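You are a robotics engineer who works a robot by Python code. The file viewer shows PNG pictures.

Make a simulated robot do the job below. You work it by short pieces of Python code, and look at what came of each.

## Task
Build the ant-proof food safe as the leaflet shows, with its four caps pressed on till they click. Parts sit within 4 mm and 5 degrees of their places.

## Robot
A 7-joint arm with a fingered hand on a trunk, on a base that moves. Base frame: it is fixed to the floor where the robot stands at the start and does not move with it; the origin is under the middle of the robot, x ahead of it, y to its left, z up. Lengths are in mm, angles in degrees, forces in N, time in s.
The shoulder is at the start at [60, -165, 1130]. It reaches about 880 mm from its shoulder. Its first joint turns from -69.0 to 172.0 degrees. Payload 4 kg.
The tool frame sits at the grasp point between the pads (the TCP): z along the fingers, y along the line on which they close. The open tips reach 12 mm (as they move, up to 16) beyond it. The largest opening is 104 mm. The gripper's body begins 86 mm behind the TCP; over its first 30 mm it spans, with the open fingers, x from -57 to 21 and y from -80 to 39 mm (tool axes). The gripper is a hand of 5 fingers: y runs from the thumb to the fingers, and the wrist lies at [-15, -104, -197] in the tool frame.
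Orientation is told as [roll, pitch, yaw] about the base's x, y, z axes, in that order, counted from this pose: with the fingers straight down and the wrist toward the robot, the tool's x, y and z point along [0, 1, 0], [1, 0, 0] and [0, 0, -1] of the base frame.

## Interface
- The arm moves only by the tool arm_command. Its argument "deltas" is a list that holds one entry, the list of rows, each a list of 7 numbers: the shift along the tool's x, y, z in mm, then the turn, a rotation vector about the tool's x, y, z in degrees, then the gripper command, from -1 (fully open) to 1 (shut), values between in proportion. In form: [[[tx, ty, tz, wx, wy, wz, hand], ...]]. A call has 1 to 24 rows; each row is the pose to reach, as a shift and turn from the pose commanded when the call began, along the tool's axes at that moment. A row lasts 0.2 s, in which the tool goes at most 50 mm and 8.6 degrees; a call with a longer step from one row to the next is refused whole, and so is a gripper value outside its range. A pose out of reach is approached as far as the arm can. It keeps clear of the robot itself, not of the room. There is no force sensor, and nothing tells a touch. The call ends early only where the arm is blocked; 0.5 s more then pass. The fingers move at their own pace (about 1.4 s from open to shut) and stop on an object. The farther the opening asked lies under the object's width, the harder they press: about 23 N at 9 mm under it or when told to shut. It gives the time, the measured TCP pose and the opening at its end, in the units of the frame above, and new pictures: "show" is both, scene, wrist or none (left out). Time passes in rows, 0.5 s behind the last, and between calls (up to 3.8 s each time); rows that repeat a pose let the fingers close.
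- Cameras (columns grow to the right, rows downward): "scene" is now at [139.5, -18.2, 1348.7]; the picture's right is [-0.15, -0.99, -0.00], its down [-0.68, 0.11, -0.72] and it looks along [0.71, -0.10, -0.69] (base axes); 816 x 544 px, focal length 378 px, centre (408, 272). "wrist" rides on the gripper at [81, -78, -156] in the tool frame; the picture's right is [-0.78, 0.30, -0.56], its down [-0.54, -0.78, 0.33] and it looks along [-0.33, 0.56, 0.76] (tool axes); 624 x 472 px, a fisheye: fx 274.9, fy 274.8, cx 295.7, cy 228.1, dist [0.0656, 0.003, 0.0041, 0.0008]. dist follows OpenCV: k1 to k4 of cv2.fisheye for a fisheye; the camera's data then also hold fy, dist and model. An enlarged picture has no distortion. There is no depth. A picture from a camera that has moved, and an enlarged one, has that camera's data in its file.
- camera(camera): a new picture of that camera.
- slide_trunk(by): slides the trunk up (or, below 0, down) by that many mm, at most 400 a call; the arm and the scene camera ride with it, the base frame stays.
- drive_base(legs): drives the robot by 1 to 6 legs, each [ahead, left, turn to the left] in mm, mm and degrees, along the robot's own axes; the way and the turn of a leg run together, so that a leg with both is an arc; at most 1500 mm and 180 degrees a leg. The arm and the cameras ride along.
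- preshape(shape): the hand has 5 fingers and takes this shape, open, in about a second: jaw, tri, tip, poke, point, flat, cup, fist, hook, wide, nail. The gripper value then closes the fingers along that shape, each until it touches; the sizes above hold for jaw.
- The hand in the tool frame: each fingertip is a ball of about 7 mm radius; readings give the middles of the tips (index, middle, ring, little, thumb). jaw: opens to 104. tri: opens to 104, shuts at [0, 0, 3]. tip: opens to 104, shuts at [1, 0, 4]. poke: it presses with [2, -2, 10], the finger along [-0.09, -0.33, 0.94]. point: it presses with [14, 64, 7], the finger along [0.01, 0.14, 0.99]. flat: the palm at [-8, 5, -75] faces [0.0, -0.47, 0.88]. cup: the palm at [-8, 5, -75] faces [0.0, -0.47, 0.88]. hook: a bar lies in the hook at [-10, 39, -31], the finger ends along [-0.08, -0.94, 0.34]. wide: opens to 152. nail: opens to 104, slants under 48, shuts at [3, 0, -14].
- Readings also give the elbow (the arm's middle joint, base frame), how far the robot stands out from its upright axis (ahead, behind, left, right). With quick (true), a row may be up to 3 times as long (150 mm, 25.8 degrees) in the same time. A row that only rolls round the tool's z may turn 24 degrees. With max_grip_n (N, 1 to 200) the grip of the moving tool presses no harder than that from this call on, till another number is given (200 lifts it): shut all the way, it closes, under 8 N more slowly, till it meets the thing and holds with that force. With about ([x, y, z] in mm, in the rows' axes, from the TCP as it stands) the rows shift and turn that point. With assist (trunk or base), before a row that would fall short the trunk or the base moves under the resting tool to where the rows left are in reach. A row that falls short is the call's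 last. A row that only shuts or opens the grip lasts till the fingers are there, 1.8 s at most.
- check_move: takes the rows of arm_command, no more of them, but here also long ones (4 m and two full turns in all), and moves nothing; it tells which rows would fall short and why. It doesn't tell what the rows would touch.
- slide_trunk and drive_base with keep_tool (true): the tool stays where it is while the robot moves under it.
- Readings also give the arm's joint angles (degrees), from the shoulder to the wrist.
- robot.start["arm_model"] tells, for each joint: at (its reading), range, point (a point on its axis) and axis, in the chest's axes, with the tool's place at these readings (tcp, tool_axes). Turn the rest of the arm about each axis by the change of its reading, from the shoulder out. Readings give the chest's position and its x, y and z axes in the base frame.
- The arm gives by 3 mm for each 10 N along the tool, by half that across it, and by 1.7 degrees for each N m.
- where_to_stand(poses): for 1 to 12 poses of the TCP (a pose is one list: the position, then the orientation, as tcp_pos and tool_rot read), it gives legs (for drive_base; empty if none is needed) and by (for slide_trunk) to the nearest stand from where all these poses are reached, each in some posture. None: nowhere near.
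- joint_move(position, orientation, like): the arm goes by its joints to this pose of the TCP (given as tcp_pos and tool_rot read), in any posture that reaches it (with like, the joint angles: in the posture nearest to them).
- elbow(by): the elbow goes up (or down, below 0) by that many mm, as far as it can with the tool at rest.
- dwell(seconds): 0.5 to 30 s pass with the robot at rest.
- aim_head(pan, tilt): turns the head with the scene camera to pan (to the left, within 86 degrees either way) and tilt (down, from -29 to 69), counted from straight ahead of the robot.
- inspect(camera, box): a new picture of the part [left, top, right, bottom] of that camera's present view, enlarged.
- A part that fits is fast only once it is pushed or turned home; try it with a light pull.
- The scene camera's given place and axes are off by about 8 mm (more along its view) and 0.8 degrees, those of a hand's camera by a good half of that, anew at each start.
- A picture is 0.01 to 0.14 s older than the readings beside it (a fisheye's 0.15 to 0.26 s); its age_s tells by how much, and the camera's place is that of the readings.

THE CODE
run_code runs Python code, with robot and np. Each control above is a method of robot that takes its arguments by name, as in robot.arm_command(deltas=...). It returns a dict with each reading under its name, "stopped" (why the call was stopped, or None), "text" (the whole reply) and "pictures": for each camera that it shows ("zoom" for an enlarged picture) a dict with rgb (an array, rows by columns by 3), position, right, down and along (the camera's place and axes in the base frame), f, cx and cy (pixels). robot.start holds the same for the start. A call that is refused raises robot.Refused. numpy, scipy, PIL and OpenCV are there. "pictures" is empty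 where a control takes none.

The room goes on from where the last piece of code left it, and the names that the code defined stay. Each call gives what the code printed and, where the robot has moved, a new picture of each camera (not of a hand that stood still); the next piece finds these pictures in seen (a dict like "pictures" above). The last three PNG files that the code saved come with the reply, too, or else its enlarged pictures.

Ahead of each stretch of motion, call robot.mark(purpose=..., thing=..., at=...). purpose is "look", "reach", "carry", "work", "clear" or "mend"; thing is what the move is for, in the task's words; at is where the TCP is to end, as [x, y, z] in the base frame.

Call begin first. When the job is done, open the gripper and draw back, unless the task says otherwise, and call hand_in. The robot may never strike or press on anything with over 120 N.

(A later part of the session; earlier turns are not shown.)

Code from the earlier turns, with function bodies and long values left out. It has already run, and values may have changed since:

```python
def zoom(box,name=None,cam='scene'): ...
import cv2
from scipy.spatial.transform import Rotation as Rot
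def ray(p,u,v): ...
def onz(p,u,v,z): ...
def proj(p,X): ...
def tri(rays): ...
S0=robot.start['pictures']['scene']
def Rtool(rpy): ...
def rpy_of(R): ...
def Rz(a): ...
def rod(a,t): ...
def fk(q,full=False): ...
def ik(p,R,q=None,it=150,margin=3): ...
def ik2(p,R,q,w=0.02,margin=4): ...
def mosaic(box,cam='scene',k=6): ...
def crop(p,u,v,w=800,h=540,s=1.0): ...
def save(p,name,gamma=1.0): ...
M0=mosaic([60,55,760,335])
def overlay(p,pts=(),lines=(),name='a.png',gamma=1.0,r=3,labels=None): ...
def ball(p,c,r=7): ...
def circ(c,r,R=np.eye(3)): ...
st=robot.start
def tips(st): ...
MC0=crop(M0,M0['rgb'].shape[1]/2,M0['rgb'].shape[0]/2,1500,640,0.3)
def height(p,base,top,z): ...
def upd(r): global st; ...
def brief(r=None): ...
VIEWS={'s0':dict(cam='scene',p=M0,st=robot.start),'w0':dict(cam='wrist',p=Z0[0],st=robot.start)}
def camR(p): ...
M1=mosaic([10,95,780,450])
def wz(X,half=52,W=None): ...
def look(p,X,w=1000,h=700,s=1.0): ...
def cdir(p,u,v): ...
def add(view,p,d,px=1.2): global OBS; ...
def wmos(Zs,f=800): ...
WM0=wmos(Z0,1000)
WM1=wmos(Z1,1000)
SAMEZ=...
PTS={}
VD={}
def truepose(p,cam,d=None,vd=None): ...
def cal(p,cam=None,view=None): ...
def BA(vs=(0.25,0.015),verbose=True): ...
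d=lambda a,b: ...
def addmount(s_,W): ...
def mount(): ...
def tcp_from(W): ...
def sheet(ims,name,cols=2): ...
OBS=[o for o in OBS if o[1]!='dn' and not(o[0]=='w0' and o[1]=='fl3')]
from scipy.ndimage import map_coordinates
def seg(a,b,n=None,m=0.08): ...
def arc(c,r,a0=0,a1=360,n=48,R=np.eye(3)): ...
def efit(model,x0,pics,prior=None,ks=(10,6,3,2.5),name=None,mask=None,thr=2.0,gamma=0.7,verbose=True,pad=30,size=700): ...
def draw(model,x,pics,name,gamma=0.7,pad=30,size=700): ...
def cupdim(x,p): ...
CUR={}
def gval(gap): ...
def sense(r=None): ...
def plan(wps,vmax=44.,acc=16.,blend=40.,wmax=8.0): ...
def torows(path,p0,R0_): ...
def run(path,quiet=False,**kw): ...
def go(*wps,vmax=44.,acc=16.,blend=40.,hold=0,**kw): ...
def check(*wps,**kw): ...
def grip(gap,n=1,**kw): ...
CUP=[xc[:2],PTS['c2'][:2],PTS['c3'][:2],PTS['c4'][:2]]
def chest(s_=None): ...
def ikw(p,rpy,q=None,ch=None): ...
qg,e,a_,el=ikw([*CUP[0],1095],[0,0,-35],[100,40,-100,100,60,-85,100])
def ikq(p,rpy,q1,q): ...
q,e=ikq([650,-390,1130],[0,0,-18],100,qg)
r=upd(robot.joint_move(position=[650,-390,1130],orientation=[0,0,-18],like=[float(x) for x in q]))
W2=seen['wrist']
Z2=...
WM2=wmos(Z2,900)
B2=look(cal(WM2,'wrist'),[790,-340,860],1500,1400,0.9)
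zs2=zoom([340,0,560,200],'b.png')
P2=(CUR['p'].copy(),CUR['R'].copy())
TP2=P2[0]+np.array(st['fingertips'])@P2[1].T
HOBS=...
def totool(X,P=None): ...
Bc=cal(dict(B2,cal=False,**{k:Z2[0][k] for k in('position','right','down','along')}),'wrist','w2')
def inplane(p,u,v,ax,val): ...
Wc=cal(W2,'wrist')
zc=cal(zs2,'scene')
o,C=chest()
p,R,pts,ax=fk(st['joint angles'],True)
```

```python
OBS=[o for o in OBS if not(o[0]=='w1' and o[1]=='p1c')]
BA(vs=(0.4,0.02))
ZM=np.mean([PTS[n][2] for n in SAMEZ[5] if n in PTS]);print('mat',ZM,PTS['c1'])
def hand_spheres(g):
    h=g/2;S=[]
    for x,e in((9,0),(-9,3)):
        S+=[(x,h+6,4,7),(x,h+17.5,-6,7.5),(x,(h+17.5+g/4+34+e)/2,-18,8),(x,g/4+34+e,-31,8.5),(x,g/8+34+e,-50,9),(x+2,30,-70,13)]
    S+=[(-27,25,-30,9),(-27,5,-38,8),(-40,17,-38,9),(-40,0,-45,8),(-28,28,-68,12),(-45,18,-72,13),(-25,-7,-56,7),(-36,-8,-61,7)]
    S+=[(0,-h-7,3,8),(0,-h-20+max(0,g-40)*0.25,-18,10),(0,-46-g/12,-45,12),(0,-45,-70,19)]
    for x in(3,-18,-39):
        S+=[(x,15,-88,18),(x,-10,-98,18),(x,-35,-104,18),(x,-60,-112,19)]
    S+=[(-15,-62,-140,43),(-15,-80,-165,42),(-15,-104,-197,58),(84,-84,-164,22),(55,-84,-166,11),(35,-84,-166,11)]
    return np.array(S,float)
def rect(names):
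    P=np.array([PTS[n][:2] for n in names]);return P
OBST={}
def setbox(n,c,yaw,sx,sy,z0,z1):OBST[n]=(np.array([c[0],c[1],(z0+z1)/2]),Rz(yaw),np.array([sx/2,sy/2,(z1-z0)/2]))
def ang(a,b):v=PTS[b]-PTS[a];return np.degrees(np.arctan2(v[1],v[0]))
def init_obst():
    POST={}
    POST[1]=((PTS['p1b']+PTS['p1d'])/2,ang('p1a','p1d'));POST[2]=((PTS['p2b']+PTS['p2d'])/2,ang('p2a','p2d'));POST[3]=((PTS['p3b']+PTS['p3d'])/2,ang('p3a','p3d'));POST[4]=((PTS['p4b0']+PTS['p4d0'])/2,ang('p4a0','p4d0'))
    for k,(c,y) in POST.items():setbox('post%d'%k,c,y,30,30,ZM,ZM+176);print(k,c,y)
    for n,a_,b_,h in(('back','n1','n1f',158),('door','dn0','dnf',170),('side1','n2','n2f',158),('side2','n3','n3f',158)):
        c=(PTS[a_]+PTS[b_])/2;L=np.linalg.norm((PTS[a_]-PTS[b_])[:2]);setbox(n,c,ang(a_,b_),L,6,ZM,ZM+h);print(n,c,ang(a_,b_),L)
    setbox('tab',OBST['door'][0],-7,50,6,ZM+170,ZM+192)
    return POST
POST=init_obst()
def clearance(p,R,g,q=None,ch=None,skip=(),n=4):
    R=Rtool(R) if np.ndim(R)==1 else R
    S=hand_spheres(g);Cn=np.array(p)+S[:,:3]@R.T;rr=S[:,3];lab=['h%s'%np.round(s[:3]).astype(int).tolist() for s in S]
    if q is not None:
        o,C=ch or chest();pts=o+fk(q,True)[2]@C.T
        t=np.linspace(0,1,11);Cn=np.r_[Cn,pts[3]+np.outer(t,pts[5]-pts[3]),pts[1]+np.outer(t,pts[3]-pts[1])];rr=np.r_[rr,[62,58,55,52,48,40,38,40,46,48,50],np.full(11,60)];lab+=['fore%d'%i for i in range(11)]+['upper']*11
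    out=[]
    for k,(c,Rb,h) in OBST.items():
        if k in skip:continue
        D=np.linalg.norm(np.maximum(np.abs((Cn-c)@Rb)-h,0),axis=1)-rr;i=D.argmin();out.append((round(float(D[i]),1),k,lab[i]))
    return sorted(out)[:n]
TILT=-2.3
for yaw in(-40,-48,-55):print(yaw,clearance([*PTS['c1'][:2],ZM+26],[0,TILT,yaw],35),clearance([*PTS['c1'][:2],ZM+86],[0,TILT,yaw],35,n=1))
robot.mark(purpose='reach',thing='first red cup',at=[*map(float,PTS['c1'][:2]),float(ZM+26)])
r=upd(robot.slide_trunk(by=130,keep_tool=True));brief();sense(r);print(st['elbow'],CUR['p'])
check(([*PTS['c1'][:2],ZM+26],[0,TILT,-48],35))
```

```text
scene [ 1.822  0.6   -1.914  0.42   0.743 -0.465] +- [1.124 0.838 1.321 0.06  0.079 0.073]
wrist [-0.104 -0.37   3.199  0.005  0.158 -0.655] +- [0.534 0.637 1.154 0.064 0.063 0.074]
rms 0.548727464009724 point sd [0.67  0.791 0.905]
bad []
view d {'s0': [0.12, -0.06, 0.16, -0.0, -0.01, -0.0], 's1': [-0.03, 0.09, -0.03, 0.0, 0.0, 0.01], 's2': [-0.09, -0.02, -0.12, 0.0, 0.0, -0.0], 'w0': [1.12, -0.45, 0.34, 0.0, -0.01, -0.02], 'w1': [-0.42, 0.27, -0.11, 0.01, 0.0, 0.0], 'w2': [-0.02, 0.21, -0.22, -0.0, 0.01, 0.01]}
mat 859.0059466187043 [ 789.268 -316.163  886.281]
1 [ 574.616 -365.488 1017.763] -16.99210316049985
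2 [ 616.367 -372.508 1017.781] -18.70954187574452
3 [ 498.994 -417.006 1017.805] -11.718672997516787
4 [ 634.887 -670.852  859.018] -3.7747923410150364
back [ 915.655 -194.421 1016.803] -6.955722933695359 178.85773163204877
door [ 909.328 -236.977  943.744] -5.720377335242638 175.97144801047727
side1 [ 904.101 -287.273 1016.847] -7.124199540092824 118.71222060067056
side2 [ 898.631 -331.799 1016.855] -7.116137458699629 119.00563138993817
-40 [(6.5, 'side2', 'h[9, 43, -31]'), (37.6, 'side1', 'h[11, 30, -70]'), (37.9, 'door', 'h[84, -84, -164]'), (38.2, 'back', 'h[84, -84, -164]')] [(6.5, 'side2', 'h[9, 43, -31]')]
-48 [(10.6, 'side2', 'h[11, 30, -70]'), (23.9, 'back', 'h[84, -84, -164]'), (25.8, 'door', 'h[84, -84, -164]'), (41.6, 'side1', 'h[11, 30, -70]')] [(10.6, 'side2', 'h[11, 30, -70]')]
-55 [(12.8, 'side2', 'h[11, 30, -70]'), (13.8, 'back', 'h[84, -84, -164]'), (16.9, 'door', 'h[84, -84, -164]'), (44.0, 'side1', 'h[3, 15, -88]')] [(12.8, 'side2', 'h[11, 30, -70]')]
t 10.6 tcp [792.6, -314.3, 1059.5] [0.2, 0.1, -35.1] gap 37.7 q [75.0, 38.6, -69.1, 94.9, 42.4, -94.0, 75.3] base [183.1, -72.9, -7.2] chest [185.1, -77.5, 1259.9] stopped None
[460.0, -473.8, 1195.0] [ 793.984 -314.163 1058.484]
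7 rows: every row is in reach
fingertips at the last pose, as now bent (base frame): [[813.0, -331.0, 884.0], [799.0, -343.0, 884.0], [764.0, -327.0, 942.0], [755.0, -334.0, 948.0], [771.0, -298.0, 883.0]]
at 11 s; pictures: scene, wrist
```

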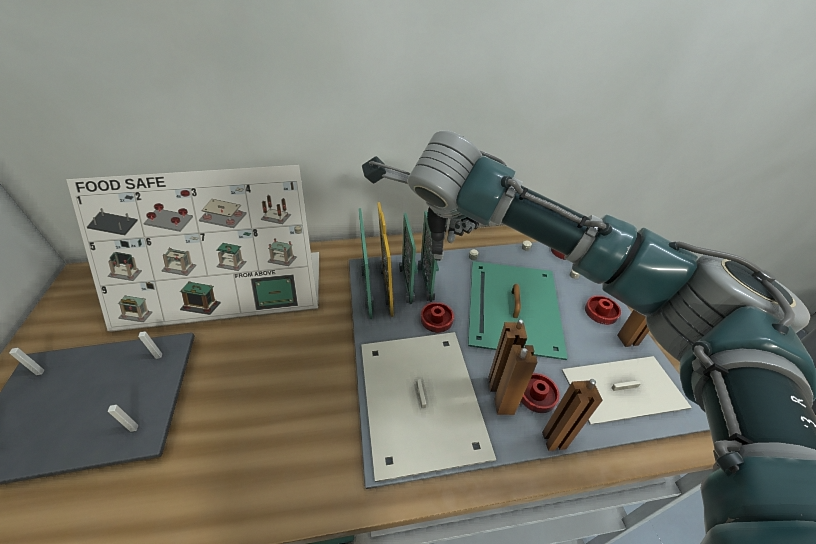

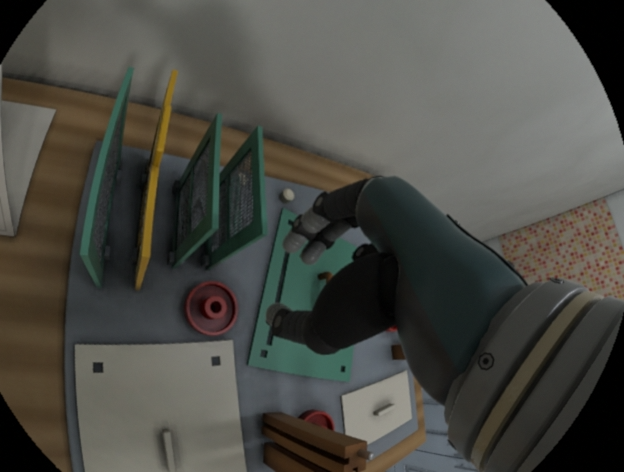

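```python
REFP={'s0':M0,'s1':M1,'w0':WM0,'w1':WM1,'w2':WM2}
def ortho(p,c,half,step=0.25,R=np.eye(3)):
    g=np.arange(-half,half+1e-6,step);X,Y=np.meshgrid(g,g)
    P=np.array(c,float)+X[...,None]*R[:,0]+Y[...,None]*R[:,1];uv=proj(p,P).astype(np.float32)
    return cv2.remap(p['rgb'],uv[...,0],uv[...,1],cv2.INTER_LINEAR)
def track(view,pic,names,ref='s1',half=8,srch=4,thr=0.85,px=1.2):
    cam=VIEWS[view]['cam'];pc=cal(pic,cam,view);got={}
    for n in names:
        rf=[r for r in ([ref] if isinstance(ref,str) else ref) if any(o[0]==r and o[1]==n for o in OBS)]
        if not rf or n not in PTS:continue
        o=[o for o in OBS if o[0]==rf[0] and o[1]==n][0];rp=cal(REFP[rf[0]],VIEWS[rf[0]]['cam'],rf[0])
        d_=camR(rp)@o[2];c=rp['position']+d_*(PTS[n][2]-rp['position'][2])/d_[2]
        if (PTS[n]-pc['position'])@pc['along']<50:continue
        T=ortho(rp,c,half);I=ortho(pc,PTS[n],half+srch)
        if (I.max(2)==0).mean()>0.002:continue
        m=cv2.matchTemplate(I.astype(np.float32),T.astype(np.float32),cv2.TM_CCOEFF_NORMED);j,i=np.unravel_index(m.argmax(),m.shape)
        if m.max()<thr or min(i,j)==0 or max(i,j)==len(m)-1:continue
        sub=lambda a,b,c:0.5*(a-c)/(a-2*b+c)
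        dx=(i+sub(*m[j,i-1:i+2]))*0.25-srch;dy=(j+sub(*m[j-1:j+2,i]))*0.25-srch
        add(view,pc,{n:proj(pc,PTS[n]+[dx,dy,0])},px=px*max(1,pc['f']/1400));got[n]=(round(dx,1),round(dy,1))
    REFP[view]=pic;print(view,got)
M3=mosaic([330,240,700,480]);VIEWS['s3']=dict(cam='scene',p=M3,st=st)
M3b=mosaic([0,300,200,450])
FLAT=SAMEZ[0]+SAMEZ[1]+SAMEZ[2]+SAMEZ[3]
track('s3',M3,FLAT);track('s3',M3b,['qFR','qBR','qBL','lf1','lf2'][:3],half=6,ref=['s1','s0'],thr=0.7)
BA(vs=(0.4,0.02));ZM=np.mean([PTS[n][2] for n in SAMEZ[5] if n in PTS]);print('mat',ZM,PTS['c1'])
c1=PTS['c1']
go(([c1[0]-4,c1[1]-6,1030],[0,TILT,-48],35),([c1[0],c1[1],ZM+26+28],),vmax=35)
print(st['elbow'],clearance(CUR['p'],CUR['R'],35,st['joint angles'],n=6))
```

```text
s3 {'fl1': (np.float64(-0.2), np.float64(-0.2)), 'fl2': (np.float64(-0.2), np.float64(0.1)), 'fl3': (np.float64(-0.1), np.float64(0.0)), 'fl4': (np.float64(0.2), np.float64(-0.1)), 'fh1': (np.float64(0.4), np.float64(-0.4)), 'fh2': (np.float64(0.1), np.float64(-0.3)), 'fh3': (np.float64(-0.1), np.float64(-0.2)), 'fh4': (np.float64(0.2), np.float64(0.0)), 'rf1': (np.float64(-0.2), np.float64(-0.0)), 'rf2': (np.float64(0.3), np.float64(-0.4)), 'rf3': (np.float64(-0.4), np.float64(-0.1)), 'rf4': (np.float64(0.3), np.float64(0.0)), 'rh1': (np.float64(0.4), np.float64(-0.3)), 'rh2': (np.float64(0.0), np.float64(-0.0)), 'rh3': (np.float64(-0.2), np.float64(0.1)), 'rh4': (np.float64(0.3), np.float64(-0.2)), 'sh1': (np.float64(0.5), np.float64(-0.0)), 'sh2': (np.float64(0.0), np.float64(-0.3)), 'sh3': (np.float64(-0.2), np.float64(0.2)), 'sh4': (np.float64(-0.4), np.float64(0.1)), 'c1': (np.float64(0.3), np.float64(-0.3)), 'c2': (np.float64(0.9), np.float64(-0.3)), 'c3': (np.float64(0.0), np.float64(-0.1))}
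s3 {'qFR': (np.float64(0.0), np.float64(0.0)), 'qBR': (np.float64(0.0), np.float64(-0.0))}
scene [ 1.813  0.656 -1.948  0.422  0.74  -0.469] +- [1.079 0.8   1.284 0.057 0.078 0.069]
wrist [-0.138 -0.379  3.19   0.005  0.164 -0.653] +- [0.528 0.634 1.141 0.063 0.062 0.072]
rms 0.5257642799963556 point sd [0.649 0.779 0.895]
bad []
view d {'s0': [0.12, -0.08, 0.17, -0.0, -0.01, -0.01], 's1': [-0.03, 0.08, -0.01, 0.0, 0.0, 0.0], 's2': [-0.09, -0.03, -0.12, 0.0, 0.0, -0.0], 's3': [-0.0, 0.03, -0.03, 0.0, 0.0, 0.0], 'w0': [1.09, -0.44, 0.33, 0.0, -0.01, -0.02], 'w1': [-0.44, 0.26, -0.11, 0.0, 0.0, 0.0], 'w2': [-0.01, 0.21, -0.23, -0.0, 0.01, 0.01]}
mat 858.9961293070833 [ 789.311 -316.185  886.297]
rows 8 t 13.1 at [ 790.43 -316.56  914.9 ] [  0.03  -2.26 -47.89] err [ 1.12 -0.38  1.91] [0.05 0.   0.12] gap 35.9 q [63.1, 34.0, -76.1, 87.7, 28.6, -89.3, 93.3]
[457.4, -449.2, 1133.8] [(9.5, 'side2', 'h[11, 30, -70]'), (36.7, 'post3', 'fore1'), (39.8, 'post1', 'fore4'), (41.3, 'side1', 'h[11, 30, -70]'), (41.9, 'door', 'h[84, -84, -164]'), (46.2, 'back', 'h[84, -84, -164]')]
at 13 s; pictures: scene, wrist, 134_zoom.png, 135_zoom.png, 136_zoom.png
```

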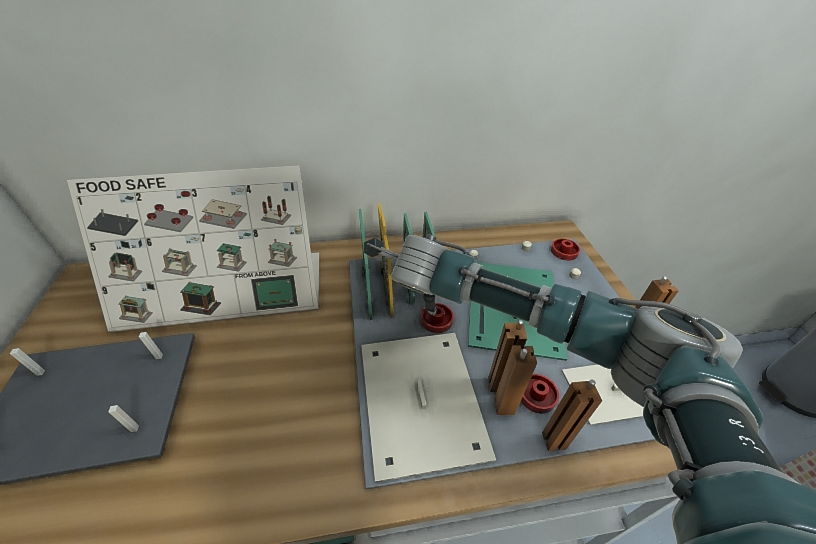

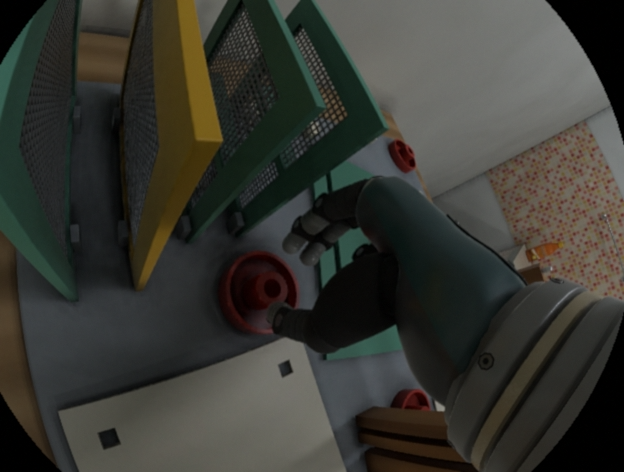

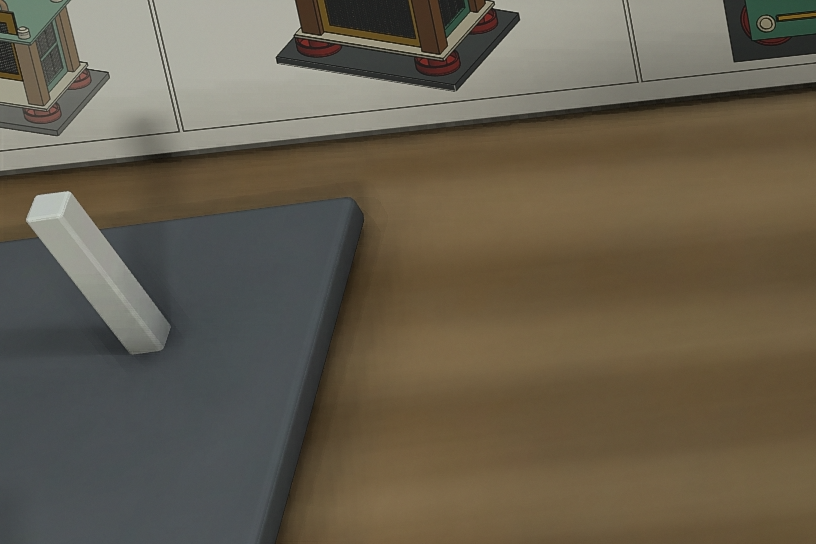

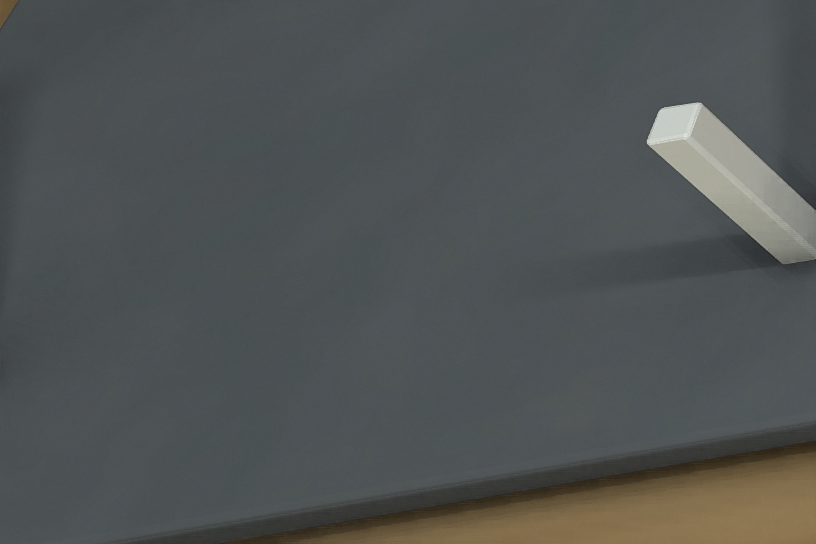

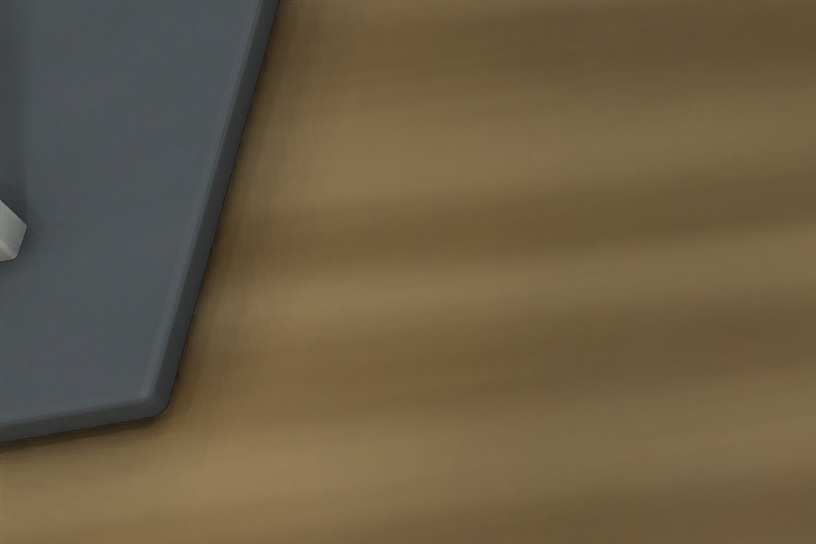

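```python
p_=CUR['p'].copy();sense();print(CUR['p']-p_)
def wzoom(X,half=52):
    W=CUR['W'];u,v=proj(cal(W,'wrist'),np.array(X,float));u=np.clip(u,half,624-half);v=np.clip(v,half,472-half)
    return cal(zoom([round(u)-half,round(v)-half,round(u)+half,round(v)+half],None,'wrist'),'wrist')
def szoom(X,k=6):
    S=robot.camera(camera='scene')['pictures']['scene'] if 'S' not in CUR else CUR['S']
    u,v=proj(cal(S,'scene'),np.array(X,float));w=408//k;h=272//k;u=np.clip(round(u),w,816-w);v=np.clip(round(v),h,544-h)
    return cal(zoom([u-w,v-h,u+w,v+h]),'scene')
def pose6(x,R=np.eye(3)): return np.array(x[:3]),Rot.from_rotvec(x[3:6],degrees=True).as_matrix()@R
CD=dict(rb=14.0,rh=7.55,dz=10.7,ri=30.3,ro=33.8,H=27.3)
def cupm(x,p):
    c,R=pose6(x);z=R[:,2]
    return [arc(c,CD['rb'],R=R),arc(c,CD['rh'],n=30,R=R),arc(c-z*CD['dz'],CD['ri'],R=R,n=60),arc(c-z*CD['dz'],CD['ro'],R=R,n=60)]
zw=wzoom(c1-[0,0,8]);zs=szoom(c1)
def cupdim(x,p):
    cx,cy,zt,rb,rh,hr,ri,ro=x
    return [arc([cx,cy,zt],rb),arc([cx,cy,zt],rh,n=30),arc([cx,cy,hr],ro),arc([cx,cy,hr],ri)]
x=efit(cupdim,[*c1,14,7.55,c1[2]-10.7,30.3,33.8],[cal(M1,'scene','s1'),cal(M3,'scene','s3'),cal(WM2,'wrist','w2'),zw],ks=(6,4,2.5,2),name='a.png',size=500)
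efit(cupm,[*c1,0,0,0],[zw],prior=[5,5,5,.01,.01,.01]);efit(cupm,[*c1,0,0,0],[zw],prior=[5,5,.01,.01,.01,.01])
```

```text
[0. 0. 0.]
fit [ 789.58 -316.53  886.12   13.91    7.55  875.18   30.34   33.79] sd [0.04 0.05 0.1  0.04 0.06 0.1  0.05 0.05] n [174, 174, 174, 153] med 0.5 in 0.92
fit [ 789.62 -316.5   886.33    0.      0.     -0.  ] sd [0.04 0.13 0.22 0.01 0.01 0.01] n [178] med 0.5 in 0.89
fit [ 789.61 -316.52  886.3     0.      0.      0.  ] sd [0.04 0.04 0.01 0.01 0.01 0.01] n [178] med 0.5 in 0.92
at 13 s; pictures: a.png
```

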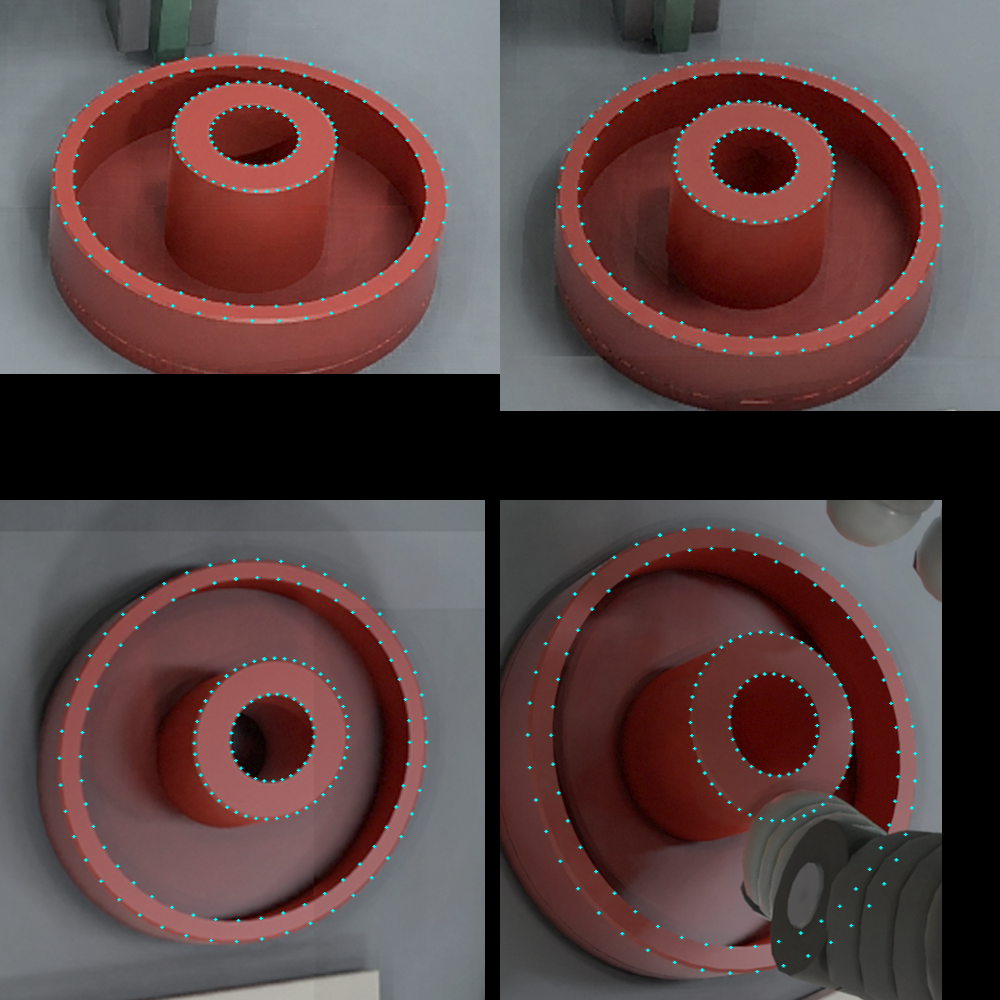

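```python
CD.update(rb=13.95,rh=7.55,dz=10.95,ri=30.35,ro=33.8,H=27.1)
c1=np.array([789.6,-316.5,886.15])
r=upd(robot.elbow(by=40));sense(r);print(st['elbow'],CUR['p'])
go(([c1[0],c1[1],c1[2]-1.3],[0,TILT,-48],35),vmax=16,acc=10)
print(st['elbow'],clearance(CUR['p'],CUR['R'],35,st['joint angles'],n=3))
grip(0,max_grip_n=15);print(st['fingertips'])
zw=wzoom(c1-[0,0,8]);x=efit(cupm,[*c1,0,0,0],[zw],prior=[3,3,1,2,2,.01],name='a.png',size=500)
```

```text
[468.2, -455.1, 1170.4] [ 790.398 -316.475  914.956]
rows 4 t 15.2 at [ 787.13 -318.85  884.71] [ -0.05  -2.14 -48.36] err [-2.47 -2.35 -0.14] [ 0.09  0.15 -0.36] gap 35.9 q [69.6, 34.0, -91.0, 85.2, 34.2, -82.3, 101.9]
[470.7, -454.1, 1160.9] [(13.0, 'side2', 'h[11, 30, -70]'), (24.5, 'door', 'h[84, -84, -164]'), (25.0, 'back', 'h[84, -84, -164]')]
rows 1 t 16.3 at [ 787.51 -318.46  885.  ] [ -0.04  -2.13 -48.35] err [0.38 0.38 0.29] [0.01 0.   0.01] gap 21.5 q [69.6, 33.9, -91.0, 85.1, 34.2, -82.3, 101.9]
[[8.1, 15.5, 4.0], [-9.0, 15.5, 4.3], [-25.2, -6.9, -56.1], [-35.9, -7.6, -63.5], [0.1, -20.3, 3.0]]
fit [ 788.3  -315.97  886.38   -0.66   -2.04    0.  ] sd [0.05 0.18 0.28 0.23 0.28 0.01] n [148] med 0.96 in 0.76
at 16 s; pictures: scene, wrist, a.png
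```

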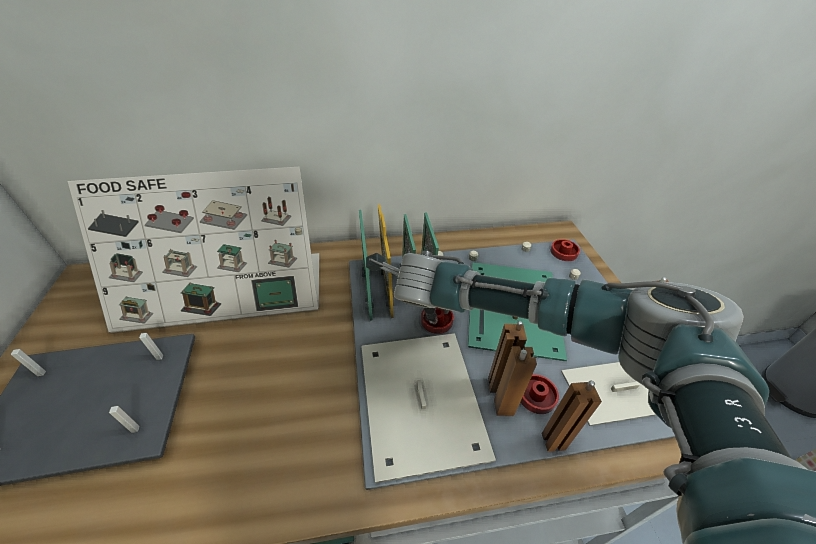

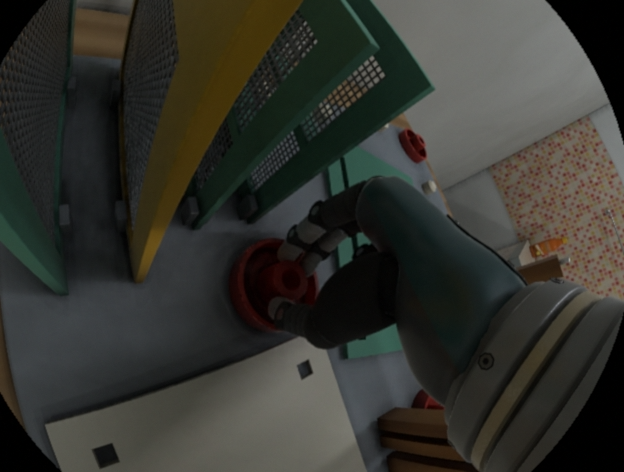

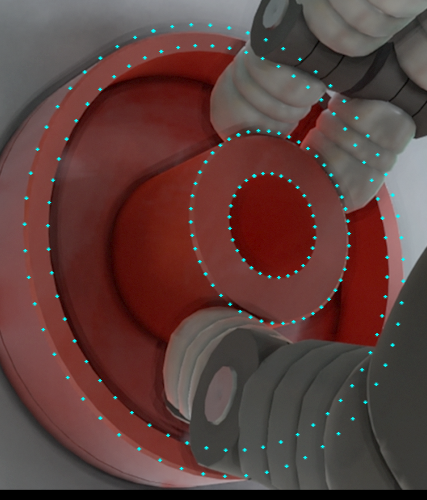

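```python
MC0=cal(MC0,'scene','s0');ZT=856
a_=onz(MC0,100,563,ZT);b_=onz(MC0,1420,535,ZT);TH=-np.degrees(np.arctan2(*(a_-b_)[[0,1]]));print(TH)
T2B=lambda f,l:(Rz(TH)@[f,l,0])[:2]
B2T=lambda p:(Rz(-TH)@[p[0],p[1],0])[:2]
print('front',B2T(a_),B2T(b_));print('left',B2T(onz(MC0,258,192,ZT)),B2T(onz(MC0,72,392,ZT)),'back',B2T(onz(MC0,1098,188,ZT)))
S0c=cal(S0,'scene','s0')
print('floor corner',B2T(onz(S0c,181,519,0)),B2T(onz(S0c,165,543,0)),'legs',B2T(onz(S0c,192,518,0)),B2T(onz(S0c,612,503,0)))
print('robot',B2T(st['robot x, y, heading']))
for n in PTS:
    if n[0] in 'qc':print(n,PTS[n],B2T(PTS[n]))
PINS={}
for n in('qFL','qFR','qBL','qBR'):
    o=[o for o in OBS if o[0]=='s0' and o[1]==n][0];oo,R=truepose(M0,'scene',vd=VD['s0']);d_=R@o[2];PINS[n[1:]]=oo+d_*(PTS['qFR'][2]-oo[2])/d_[2];print(n,PINS[n[1:]],B2T(PINS[n[1:]]))
def chest_at(f,l,h,z):
    return np.r_[T2B(f,l),z],Rz(TH+h)
for stand in((190,290,0),(165,300,20),(160,300,35)):
    ch=chest_at(*stand,1260);print(stand)
    for n,yaw,z in(('BL',-7,890),('BL',20,890),('BL',-7,1060),('BL',83,1060),('FR',-7,890),('BR',-7,1060)):
        q,e,a2,el=ikw([*PINS[n][:2],z],[0,0,yaw],[90,30,-90,90,55,-80,80],ch);print('  ',n,yaw,z,q.round(0),round(e))
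save(crop(S0,130,400,700,700,2.3),'a.png',0.7)
```

```text
-6.907058368458045
front [466.592 473.269] [ 466.592 -655.398]
left [1117.515  623.524] [675.669 624.828] back [1117.96 -674.  ]
floor corner [483.701 664.786] [423.59  687.102] legs [485.379 632.36 ] [ 487.702 -678.119]
robot [190.538 -50.351]
c1 [ 789.311 -316.185  886.297] [ 821.607 -218.969]
c2 [ 578.684 -431.963  886.256] [ 626.432 -359.236]
c3 [ 713.636 -666.564  886.278] [ 788.617 -575.905]
c4 [ 914.151 -704.405  886.282] [ 992.227 -589.357]
qBR [839.066 220.996 935.535] [806.4   320.297]
qFR [700.076 234.631 935.568] [666.779 317.119]
qFL [719.525 433.298 935.568] [662.195 516.683]
qFR [700.135 234.526 935.568] [666.85  317.022]
qBL [858.703 419.678 935.568] [802.001 519.899]
qBR [838.554 220.912 935.568] [805.902 320.153]
(190, 290, 0)
   BL -7 890 [ 67. -13. -86.  52.  31. -70.  74.] 0
   BL 20 890 [ 66.  -6. -83.  58.  39. -56.  45.] 0
   BL -7 1060 [ 90. -10. -91.  63.  55. -79.  76.] 0
   BL 83 1060 [ 84.  -9. -74.  39. 100. -69. -47.] 0
   FR -7 890 [ 60.  28. -89. 113.  24. -86.  87.] 0
   BR -7 1060 [ 91.  23. -92.  93.  55. -77.  74.] 0
(165, 300, 20)
   BL -7 890 [ 66.  15. -80.  69.  31. -75.  80.] 0
   BL 20 890 [ 61.  21. -72.  73.  35. -61.  49.] 0
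   BL -7 1060 [ 92.  19. -94.  78.  56. -81.  83.] 0
   BL 83 1060 [ 79.  22. -67.  59.  94. -71. -39.] 0
   FR -7 890 [ 51.  53. -78. 121.  23. -84.  91.] 0
   BR -7 1060 [ 88.  51. -88. 102.  54. -79.  74.] 0
(160, 300, 35)
   BL -7 890 [ 63.  36. -78.  81.  32. -77.  86.] 0
   BL 20 890 [ 55.  41. -66.  84.  36. -62.  54.] 0
   BL -7 1060 [ 93.  40. -94.  89.  55. -84.  87.] 0
   BL 83 1060 [ 74.  45. -63.  72.  94. -70. -34.] 0
   FR -7 890 [ 34.  71. -64. 127.  23. -81.  97.] 0
   BR -7 1060 [ 80.  73. -79. 110.  53. -81.  74.] 0
at 16 s; pictures: a.png
```

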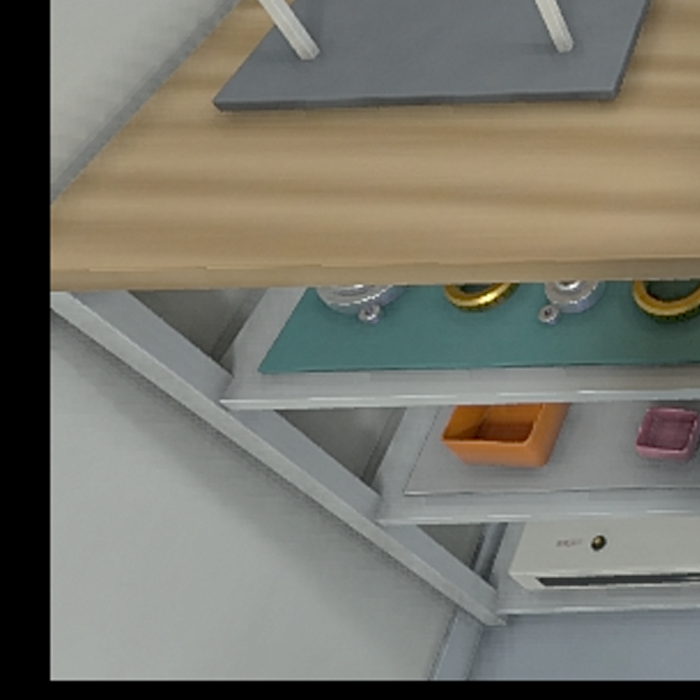

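```python
TP_=lambda f,l,z:np.r_[T2B(f,l),z]
setbox('leaflet',T2B(945,235),TH,100,430,856,1150)
def pathcheck(*wps,skip=(),extra=None,**kw):
    path=plan(wps,**kw);best={}
    for i,(p,R,g) in enumerate(path):
        res=clearance(p,R,max(g,20),skip=skip,n=20)
        if extra is not None:
            E=np.array(extra,float);Cn=p+E[:,:3]@R.T
            for k,(c,Rb,h) in OBST.items():
                if k not in skip:res.append((round(float((np.linalg.norm(np.maximum(np.abs((Cn-c)@Rb)-h,0),axis=1)-E[:,3]).min()),1),k,'held'))
        for dd,k,l in res:
            if k not in best or dd<best[k][0]:best[k]=(dd,k,l,i)
    print(sorted(best.values())[:4]);check(*wps,**kw)
CUPS=[(25*np.cos(t),25*np.sin(t),18,11) for t in np.linspace(0,6.28,12)]
wps=[(TP_(818,-221,935),),(TP_(765,-200,1005),[0,TILT,-35]),(TP_(765,-20,1010),[0,TILT,-20]),(TP_(802,150,1000),[0,TILT,-7])]
pathcheck(*wps,extra=CUPS)
robot.mark(purpose='carry',thing='first red cup',at=[*map(float,PINS['BL'][:2]),1000])
go(*wps);print(st['elbow'])
```

```text
[(13.1, 'side2', 'h[11, 30, -70]', 0), (31.3, 'door', 'h[84, -84, -164]', 0), (32.3, 'side1', 'held', 0), (34.3, 'back', 'h[84, -84, -164]', 0)]
14 rows: every row is in reach
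fingertips at the last pose, as now bent (base frame): [[830.0, 61.0, 996.0], [827.0, 43.0, 996.0], [801.0, 30.0, 1055.0], [798.0, 20.0, 1062.0], [793.0, 56.0, 995.0]]
rows 14 t 20.4 at [814.19  54.69 998.61] [-0.22 -2.49 -6.86] err [-0.03  2.23 -1.39] [-0.24 -0.17  0.13] gap 18.8 q [81.2, -5.6, -89.8, 69.3, 42.5, -78.7, 79.1]
[557.3, -234.7, 1210.2]
at 20 s; pictures: scene, wrist
```

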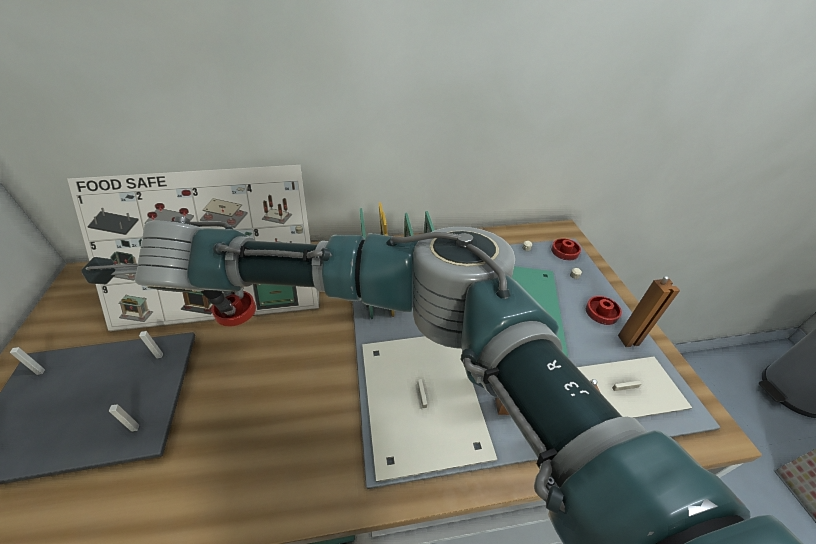

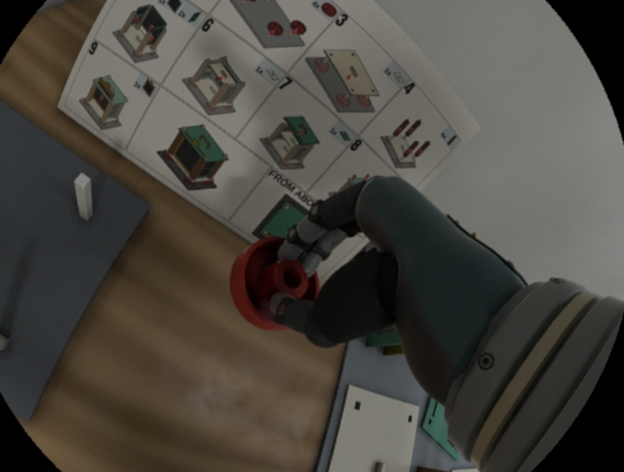

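```python
print(st['fingertips'])
def handmask(extra=1.5,arm=True):
    ft=np.array(st['fingertips']);g=ft[:2,1].mean()-ft[4,1]-14
    S=hand_spheres(max(g,0));S=S[np.linalg.norm(S[:,:3]-[84,-84,-164],axis=1)>60]
    sh=(ft[:2,1].mean()+ft[4,1])/2;S[S[:,2]>-20,1]+=sh
    add_=[]
    for a_,b_ in((0,1),(1,2),(6,7),(7,8),(20,21),(21,22),(22,23)):add_.append((S[a_]+S[b_])/2)
    S=np.r_[S,add_,[(8,-40,-62,20)]]
    Cn=CUR['p']+S[:,:3]@CUR['R'].T;rr=S[:,3]+extra
    o,C=chest();pts=o+fk(st['joint angles'],True)[2]@C.T;t=np.linspace(0,1,11)
    Ca=pts[3]+np.outer(t,pts[5]-pts[3]);ra=np.array([62,58,55,52,48,40,38,40,46,48,50.])
    def m(x,p,X,ip):
        o=p['position'];isw=np.linalg.norm(o-CUR['p'])<250
        C_,r_=(Cn,rr) if isw else (np.r_[Cn,Ca],np.r_[rr,ra])
        k=np.linalg.norm(C_-o,axis=1)>r_+12;C_=C_[k];r_=r_[k]
        D=X-o;L=np.linalg.norm(D,axis=1);D/=L[:,None];t=D@(C_-o).T
        dd=np.sqrt(np.maximum(((C_-o)**2).sum(1)[None]-t**2,0))
        return ~((dd<r_[None])&(t<L[:,None]+3)&(t>0)).any(1)
    return m
def facing(c,R,p):
    v=R.T@(p['position']-c);return np.degrees(np.arctan2(v[1],v[0]))
def cupm(x,p):
    c,R=pose6(x);z=R[:,2]
    if 'fa' not in p:p['fa']=facing(c,R,p)
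    a0=p['fa'];L=[arc(c,CD['rb'],R=R),arc(c,CD['rh'],n=30,R=R),arc(c-z*CD['dz'],CD['ri'],R=R,n=60),arc(c-z*CD['dz'],CD['ro'],R=R,n=60),arc(c-z*CD['H'],CD['ro']-0.1,a0-70,a0+70,30,R=R)]
    return L
def drawm(model,x,pics,mask,name='a.png',**kw):
    def mm(x,p):
        X=np.concatenate(model(x,p));return [X[mask(x,p,X,0)]]
    draw(mm,x,pics,name,**kw)
def cupfit(x0=None,ks=(14,8,4,2.5),scene=True):
    c=CUR['p']+CUR['R']@[0,-2,-1.3]
    if x0 is None:x0=[*c,0,0,0]
    pics=[wzoom(c-[0,0,12],58)]+([szoom(c-[0,0,10])] if scene else [])
    m=handmask();x=efit(cupm,x0,pics,prior=[5,5,5,5,5,.01],ks=ks,mask=m);drawm(cupm,x,pics,m,size=560,gamma=0.55,pad=50)
    c,R=pose6(x);print('in tool',totool(c),CUR['R'].T@R[:,2],'bottom',c-R[:,2]*CD['H']);return x
x=cupfit()
```

```text
[[8.1, 15.5, 4.0], [-9.0, 15.5, 4.3], [-24.7, -4.1, -66.3], [-36.4, -5.1, -69.8], [0.3, -19.1, 3.2]]
fit [814.35  55.79 999.31  -0.48   5.29  -0.  ] sd [0.15 0.08 0.2  0.39 0.36 0.01] n [77, 70] med 0.82 in 0.75
in tool [ 1.112  0.062 -0.703] [ 0.016  0.134 -0.991] bottom [811.857  55.566 972.322]
at 20 s; pictures: a.png
```

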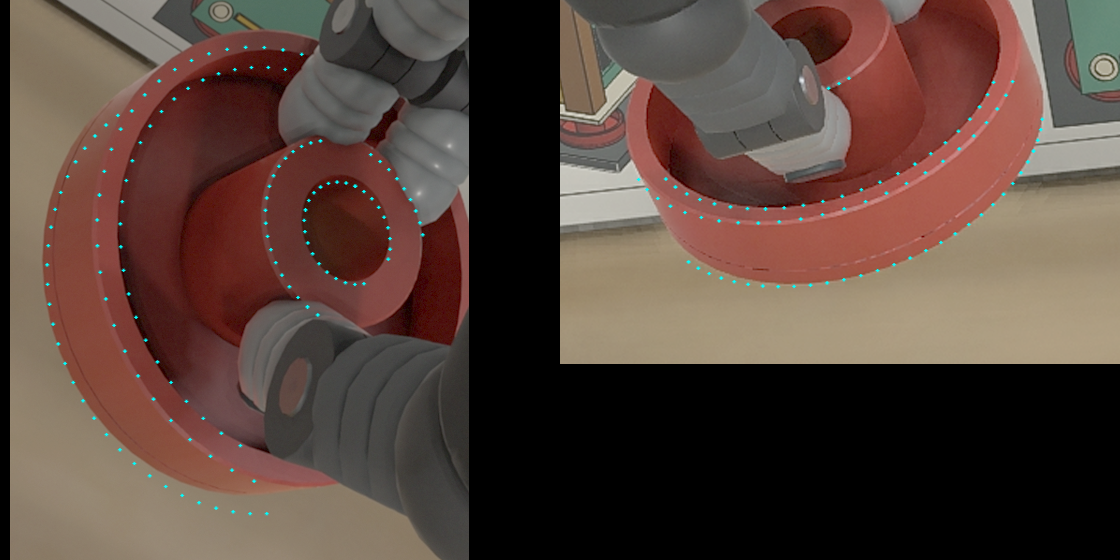

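```python
def escore(model,x,pics,mask=None):
    tot=0;n=0
    for ip,p in enumerate(pics):
        if '_g' not in p:p['_g']=cv2.GaussianBlur((255*(p['rgb']/255.)**0.7).astype(np.float32),(0,0),1.2)
        cs=model(x,p);UV=[proj(p,c) for c in cs];T=np.concatenate([np.gradient(u,axis=0) for u in UV]);uv=np.concatenate(UV)
        T/=np.linalg.norm(T,axis=1)[:,None]+1e-9;N=np.c_[-T[:,1],T[:,0]]
        s=lambda P:np.stack([map_coordinates(p['_g'][...,c],[P[:,1],P[:,0]],order=1,mode='nearest') for c in range(3)],-1)
        g=np.linalg.norm(s(uv+1.5*N)-s(uv-1.5*N),axis=1);ok=np.ones(len(g),bool) if mask is None else mask(x,p,np.concatenate(cs),ip)
        tot+=np.sqrt(np.minimum(g,25))[ok].sum();n+=ok.sum()
    return tot/max(n,1)
def multifit(model,starts,pics,prior,mask=None,ks=(14,8,4,2.5),top=3):
    res=[]
    for x0 in starts:
        x=efit(model,x0,pics,prior=prior,ks=ks,mask=mask,verbose=False);res.append((escore(model,x,pics,mask),x))
    res.sort(key=lambda r:-r[0]);print([round(r[0],2) for r in res[:8]])
    return efit(model,res[0][1],pics,prior=prior,ks=(4,2.5),mask=mask)
def cupfit(scene=True,starts=None):
    c=CUR['p']+CUR['R']@[0,-1,-1.3]
    pics=[wzoom(c-[0,0,12],58)]+([szoom(c-[0,0,10])] if scene else [])
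    if starts is None:starts=[[*c,*(CUR['R']@[a,b,0])] for a in(-14,-7,0,7) for b in(-5,0,5)]
    m=handmask(0);x=multifit(cupm,starts,pics,[5,5,5,10,10,.01],m);drawm(cupm,x,pics,m,size=560,gamma=0.55,pad=50)
    c,R=pose6(x);print('in tool',totool(c),CUR['R'].T@R[:,2],'bottom',c-R[:,2]*CD['H']);return x
x=cupfit()
```

```text
[np.float64(4.15), np.float64(4.03), np.float64(3.77), np.float64(3.77), np.float64(3.72), np.float64(3.62), np.float64(3.62), np.float64(3.54)]
fit [814.68  56.34 999.77   2.65   1.18   0.22] sd [0.1  0.07 0.16 0.25 0.23 0.01] n [146, 73] med 0.9 in 0.73
in tool [ 1.694  0.343 -1.157] [-0.047  0.069 -0.996] bottom [814.123  57.593 972.704]
at 20 s; pictures: a.png
```

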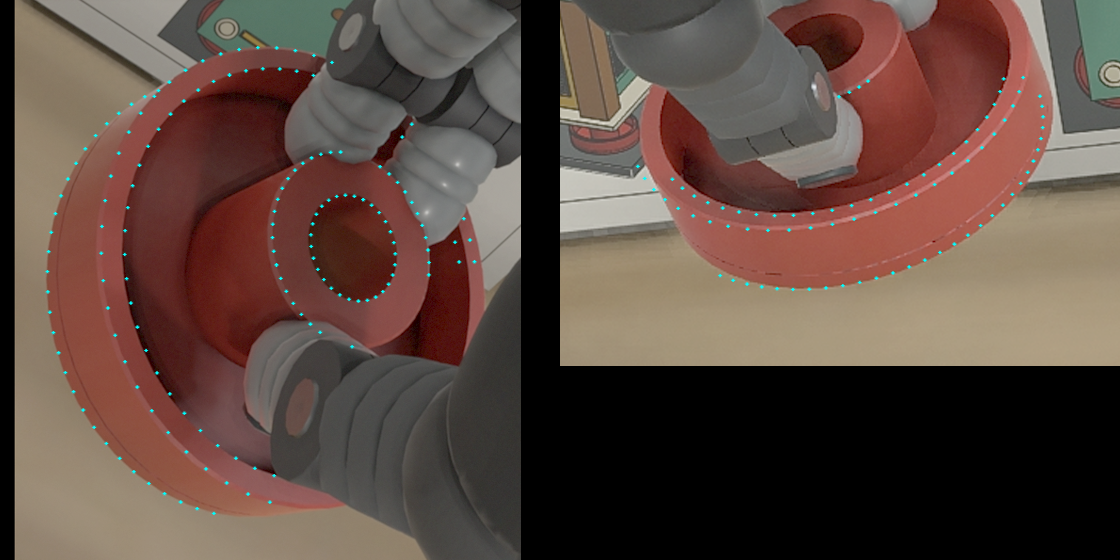

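```python
c=x[:3];zw=wzoom(c-[0,0,12],58);zs=szoom(c-[0,0,10])
def polymask(polys):
    def m(x,p,X,ip):
        uv=proj(p,X);ok=np.ones(len(X),bool)
        for pp,poly in polys:
            if pp is p:
                for i,u in enumerate(uv):ok[i]&=cv2.pointPolygonTest(np.array(poly,np.float32),(float(u[0]),float(u[1])),False)<0
        return ok
    return m
starts=[[*c,*(CUR['R']@[a,b,0])] for a in(-10,-3,4) for b in(-6,0,6)]
xs=multifit(cupm,starts,[zs],[5,5,5,10,10,.01]);xw=multifit(cupm,starts,[zw],[5,5,5,10,10,.01],handmask(0))
xb=multifit(cupm,[xs,xw,x],[zw,zs],[5,5,5,10,10,.01],lambda x,p,X,ip:handmask(0)(x,p,X,ip)|(p is zs))
draw(cupm,xs,[zs,zw],'a.png',size=560,gamma=0.55);draw(cupm,xb,[zs,zw],'b.png',size=560,gamma=0.55)
```

```text
[np.float64(4.03), np.float64(4.02), np.float64(4.02), np.float64(4.01), np.float64(3.97), np.float64(3.94), np.float64(3.94), np.float64(3.87)]
fit [ 812.54   54.64 1002.61    0.59   -0.39    0.04] sd [1.18 0.39 1.2  0.37 0.36 0.01] n [187] med 0.78 in 0.9
[np.float64(4.47), np.float64(4.47), np.float64(4.45), np.float64(4.4), np.float64(3.65), np.float64(3.5), np.float64(3.47), np.float64(3.44)]
fit [ 814.35   56.96 1000.29    0.72    0.22    0.01] sd [0.1  0.11 0.24 0.23 0.24 0.01] n [153] med 0.66 in 0.79
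[np.float64(3.64), np.float64(3.64), np.float64(3.19)]
fit [814.84  56.46 999.4    0.36   0.51   0.01] sd [0.08 0.06 0.12 0.23 0.2  0.01] n [141, 142] med 1.09 in 0.64
at 20 s; pictures: a.png, b.png
```

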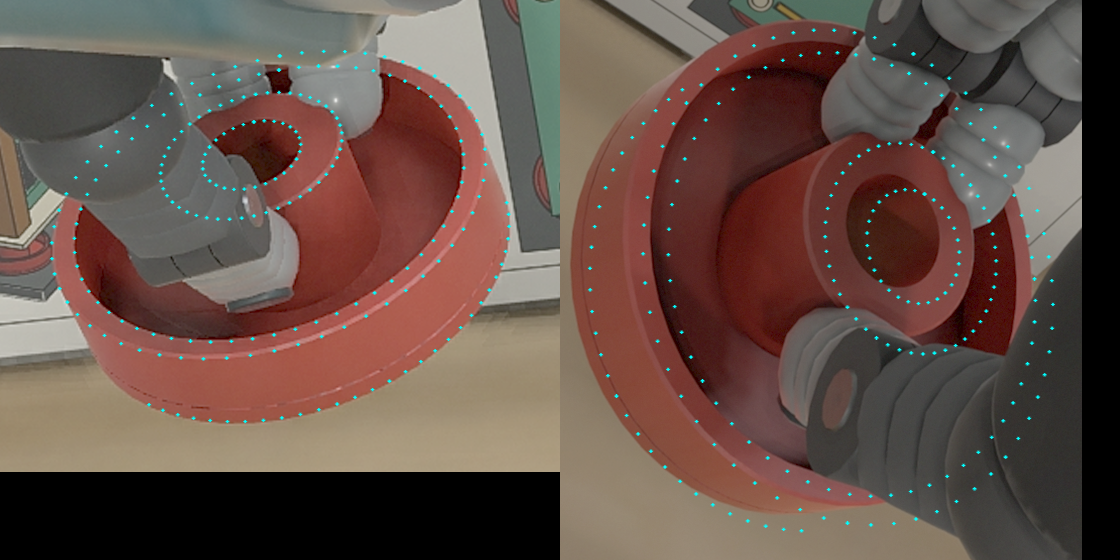

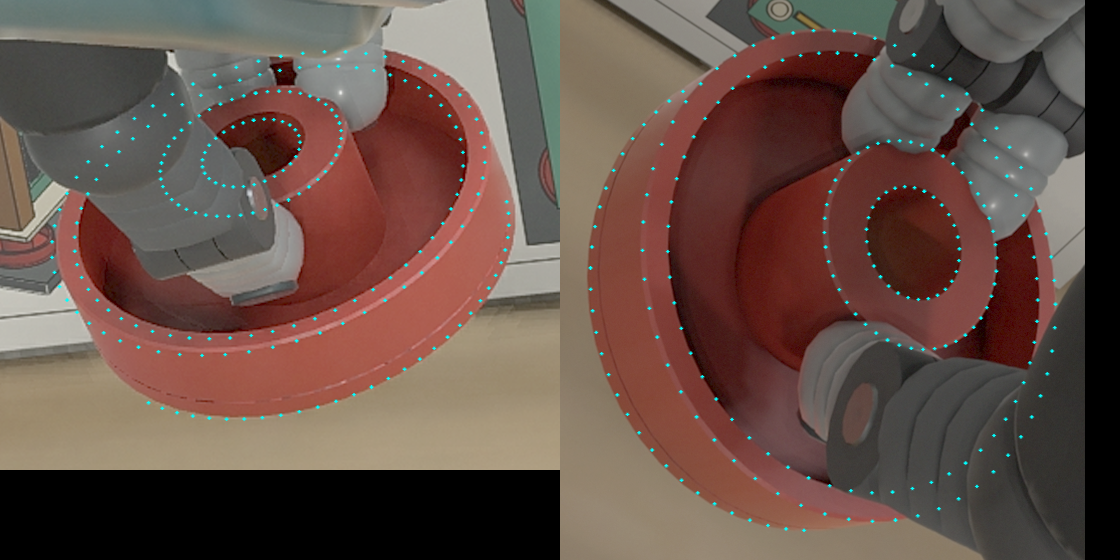

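```python
def drive_to(f,l,h=0,**kw):
    x0,y0,h0=st['robot x, y, heading'];dh=TH+h-h0
    if abs(dh)<0.8:dh=0
    v=Rz(-h0-dh/2)@np.r_[T2B(f,l)-[x0,y0],0]
    if dh:v=v*np.radians(dh/2)/np.sin(np.radians(dh/2))
    r=upd(robot.drive_base(legs=[[float(v[0]),float(v[1]),float(dh)]],**kw));sense(r)
    print('t',r['time'],'base',B2T(r['robot x, y, heading']).round(1),round(r['robot x, y, heading'][2]-TH,1),'tcp',CUR['p'].round(1),B2T(CUR['p']).round(1),rpy_of(CUR['R']).round(2),'gap',r['finger_gap'],r['stopped'])
Z4=[wzoom(X,52) for X in (PINS['BR']-[0,0,25],PTS['lf1'],PTS['fh1'],PTS['fh2'],PTS['rh4'])];VIEWS['w4']=dict(cam='wrist',p=CUR['W'],st=st)
robot.mark(purpose='carry',thing='first red cup',at=[*map(float,PINS['BL'][:2]),1000])
drive_to(190,315)
save(Z4[0],'a.png')
```

```text
t 23.1 base [186.9 323.5] -0.2 tcp [857.5 425.5 998.2] [800.1 525.6] [-0.17 -2.39 -6.76] gap 18.8 None
at 23 s; pictures: scene, wrist, a.png
```

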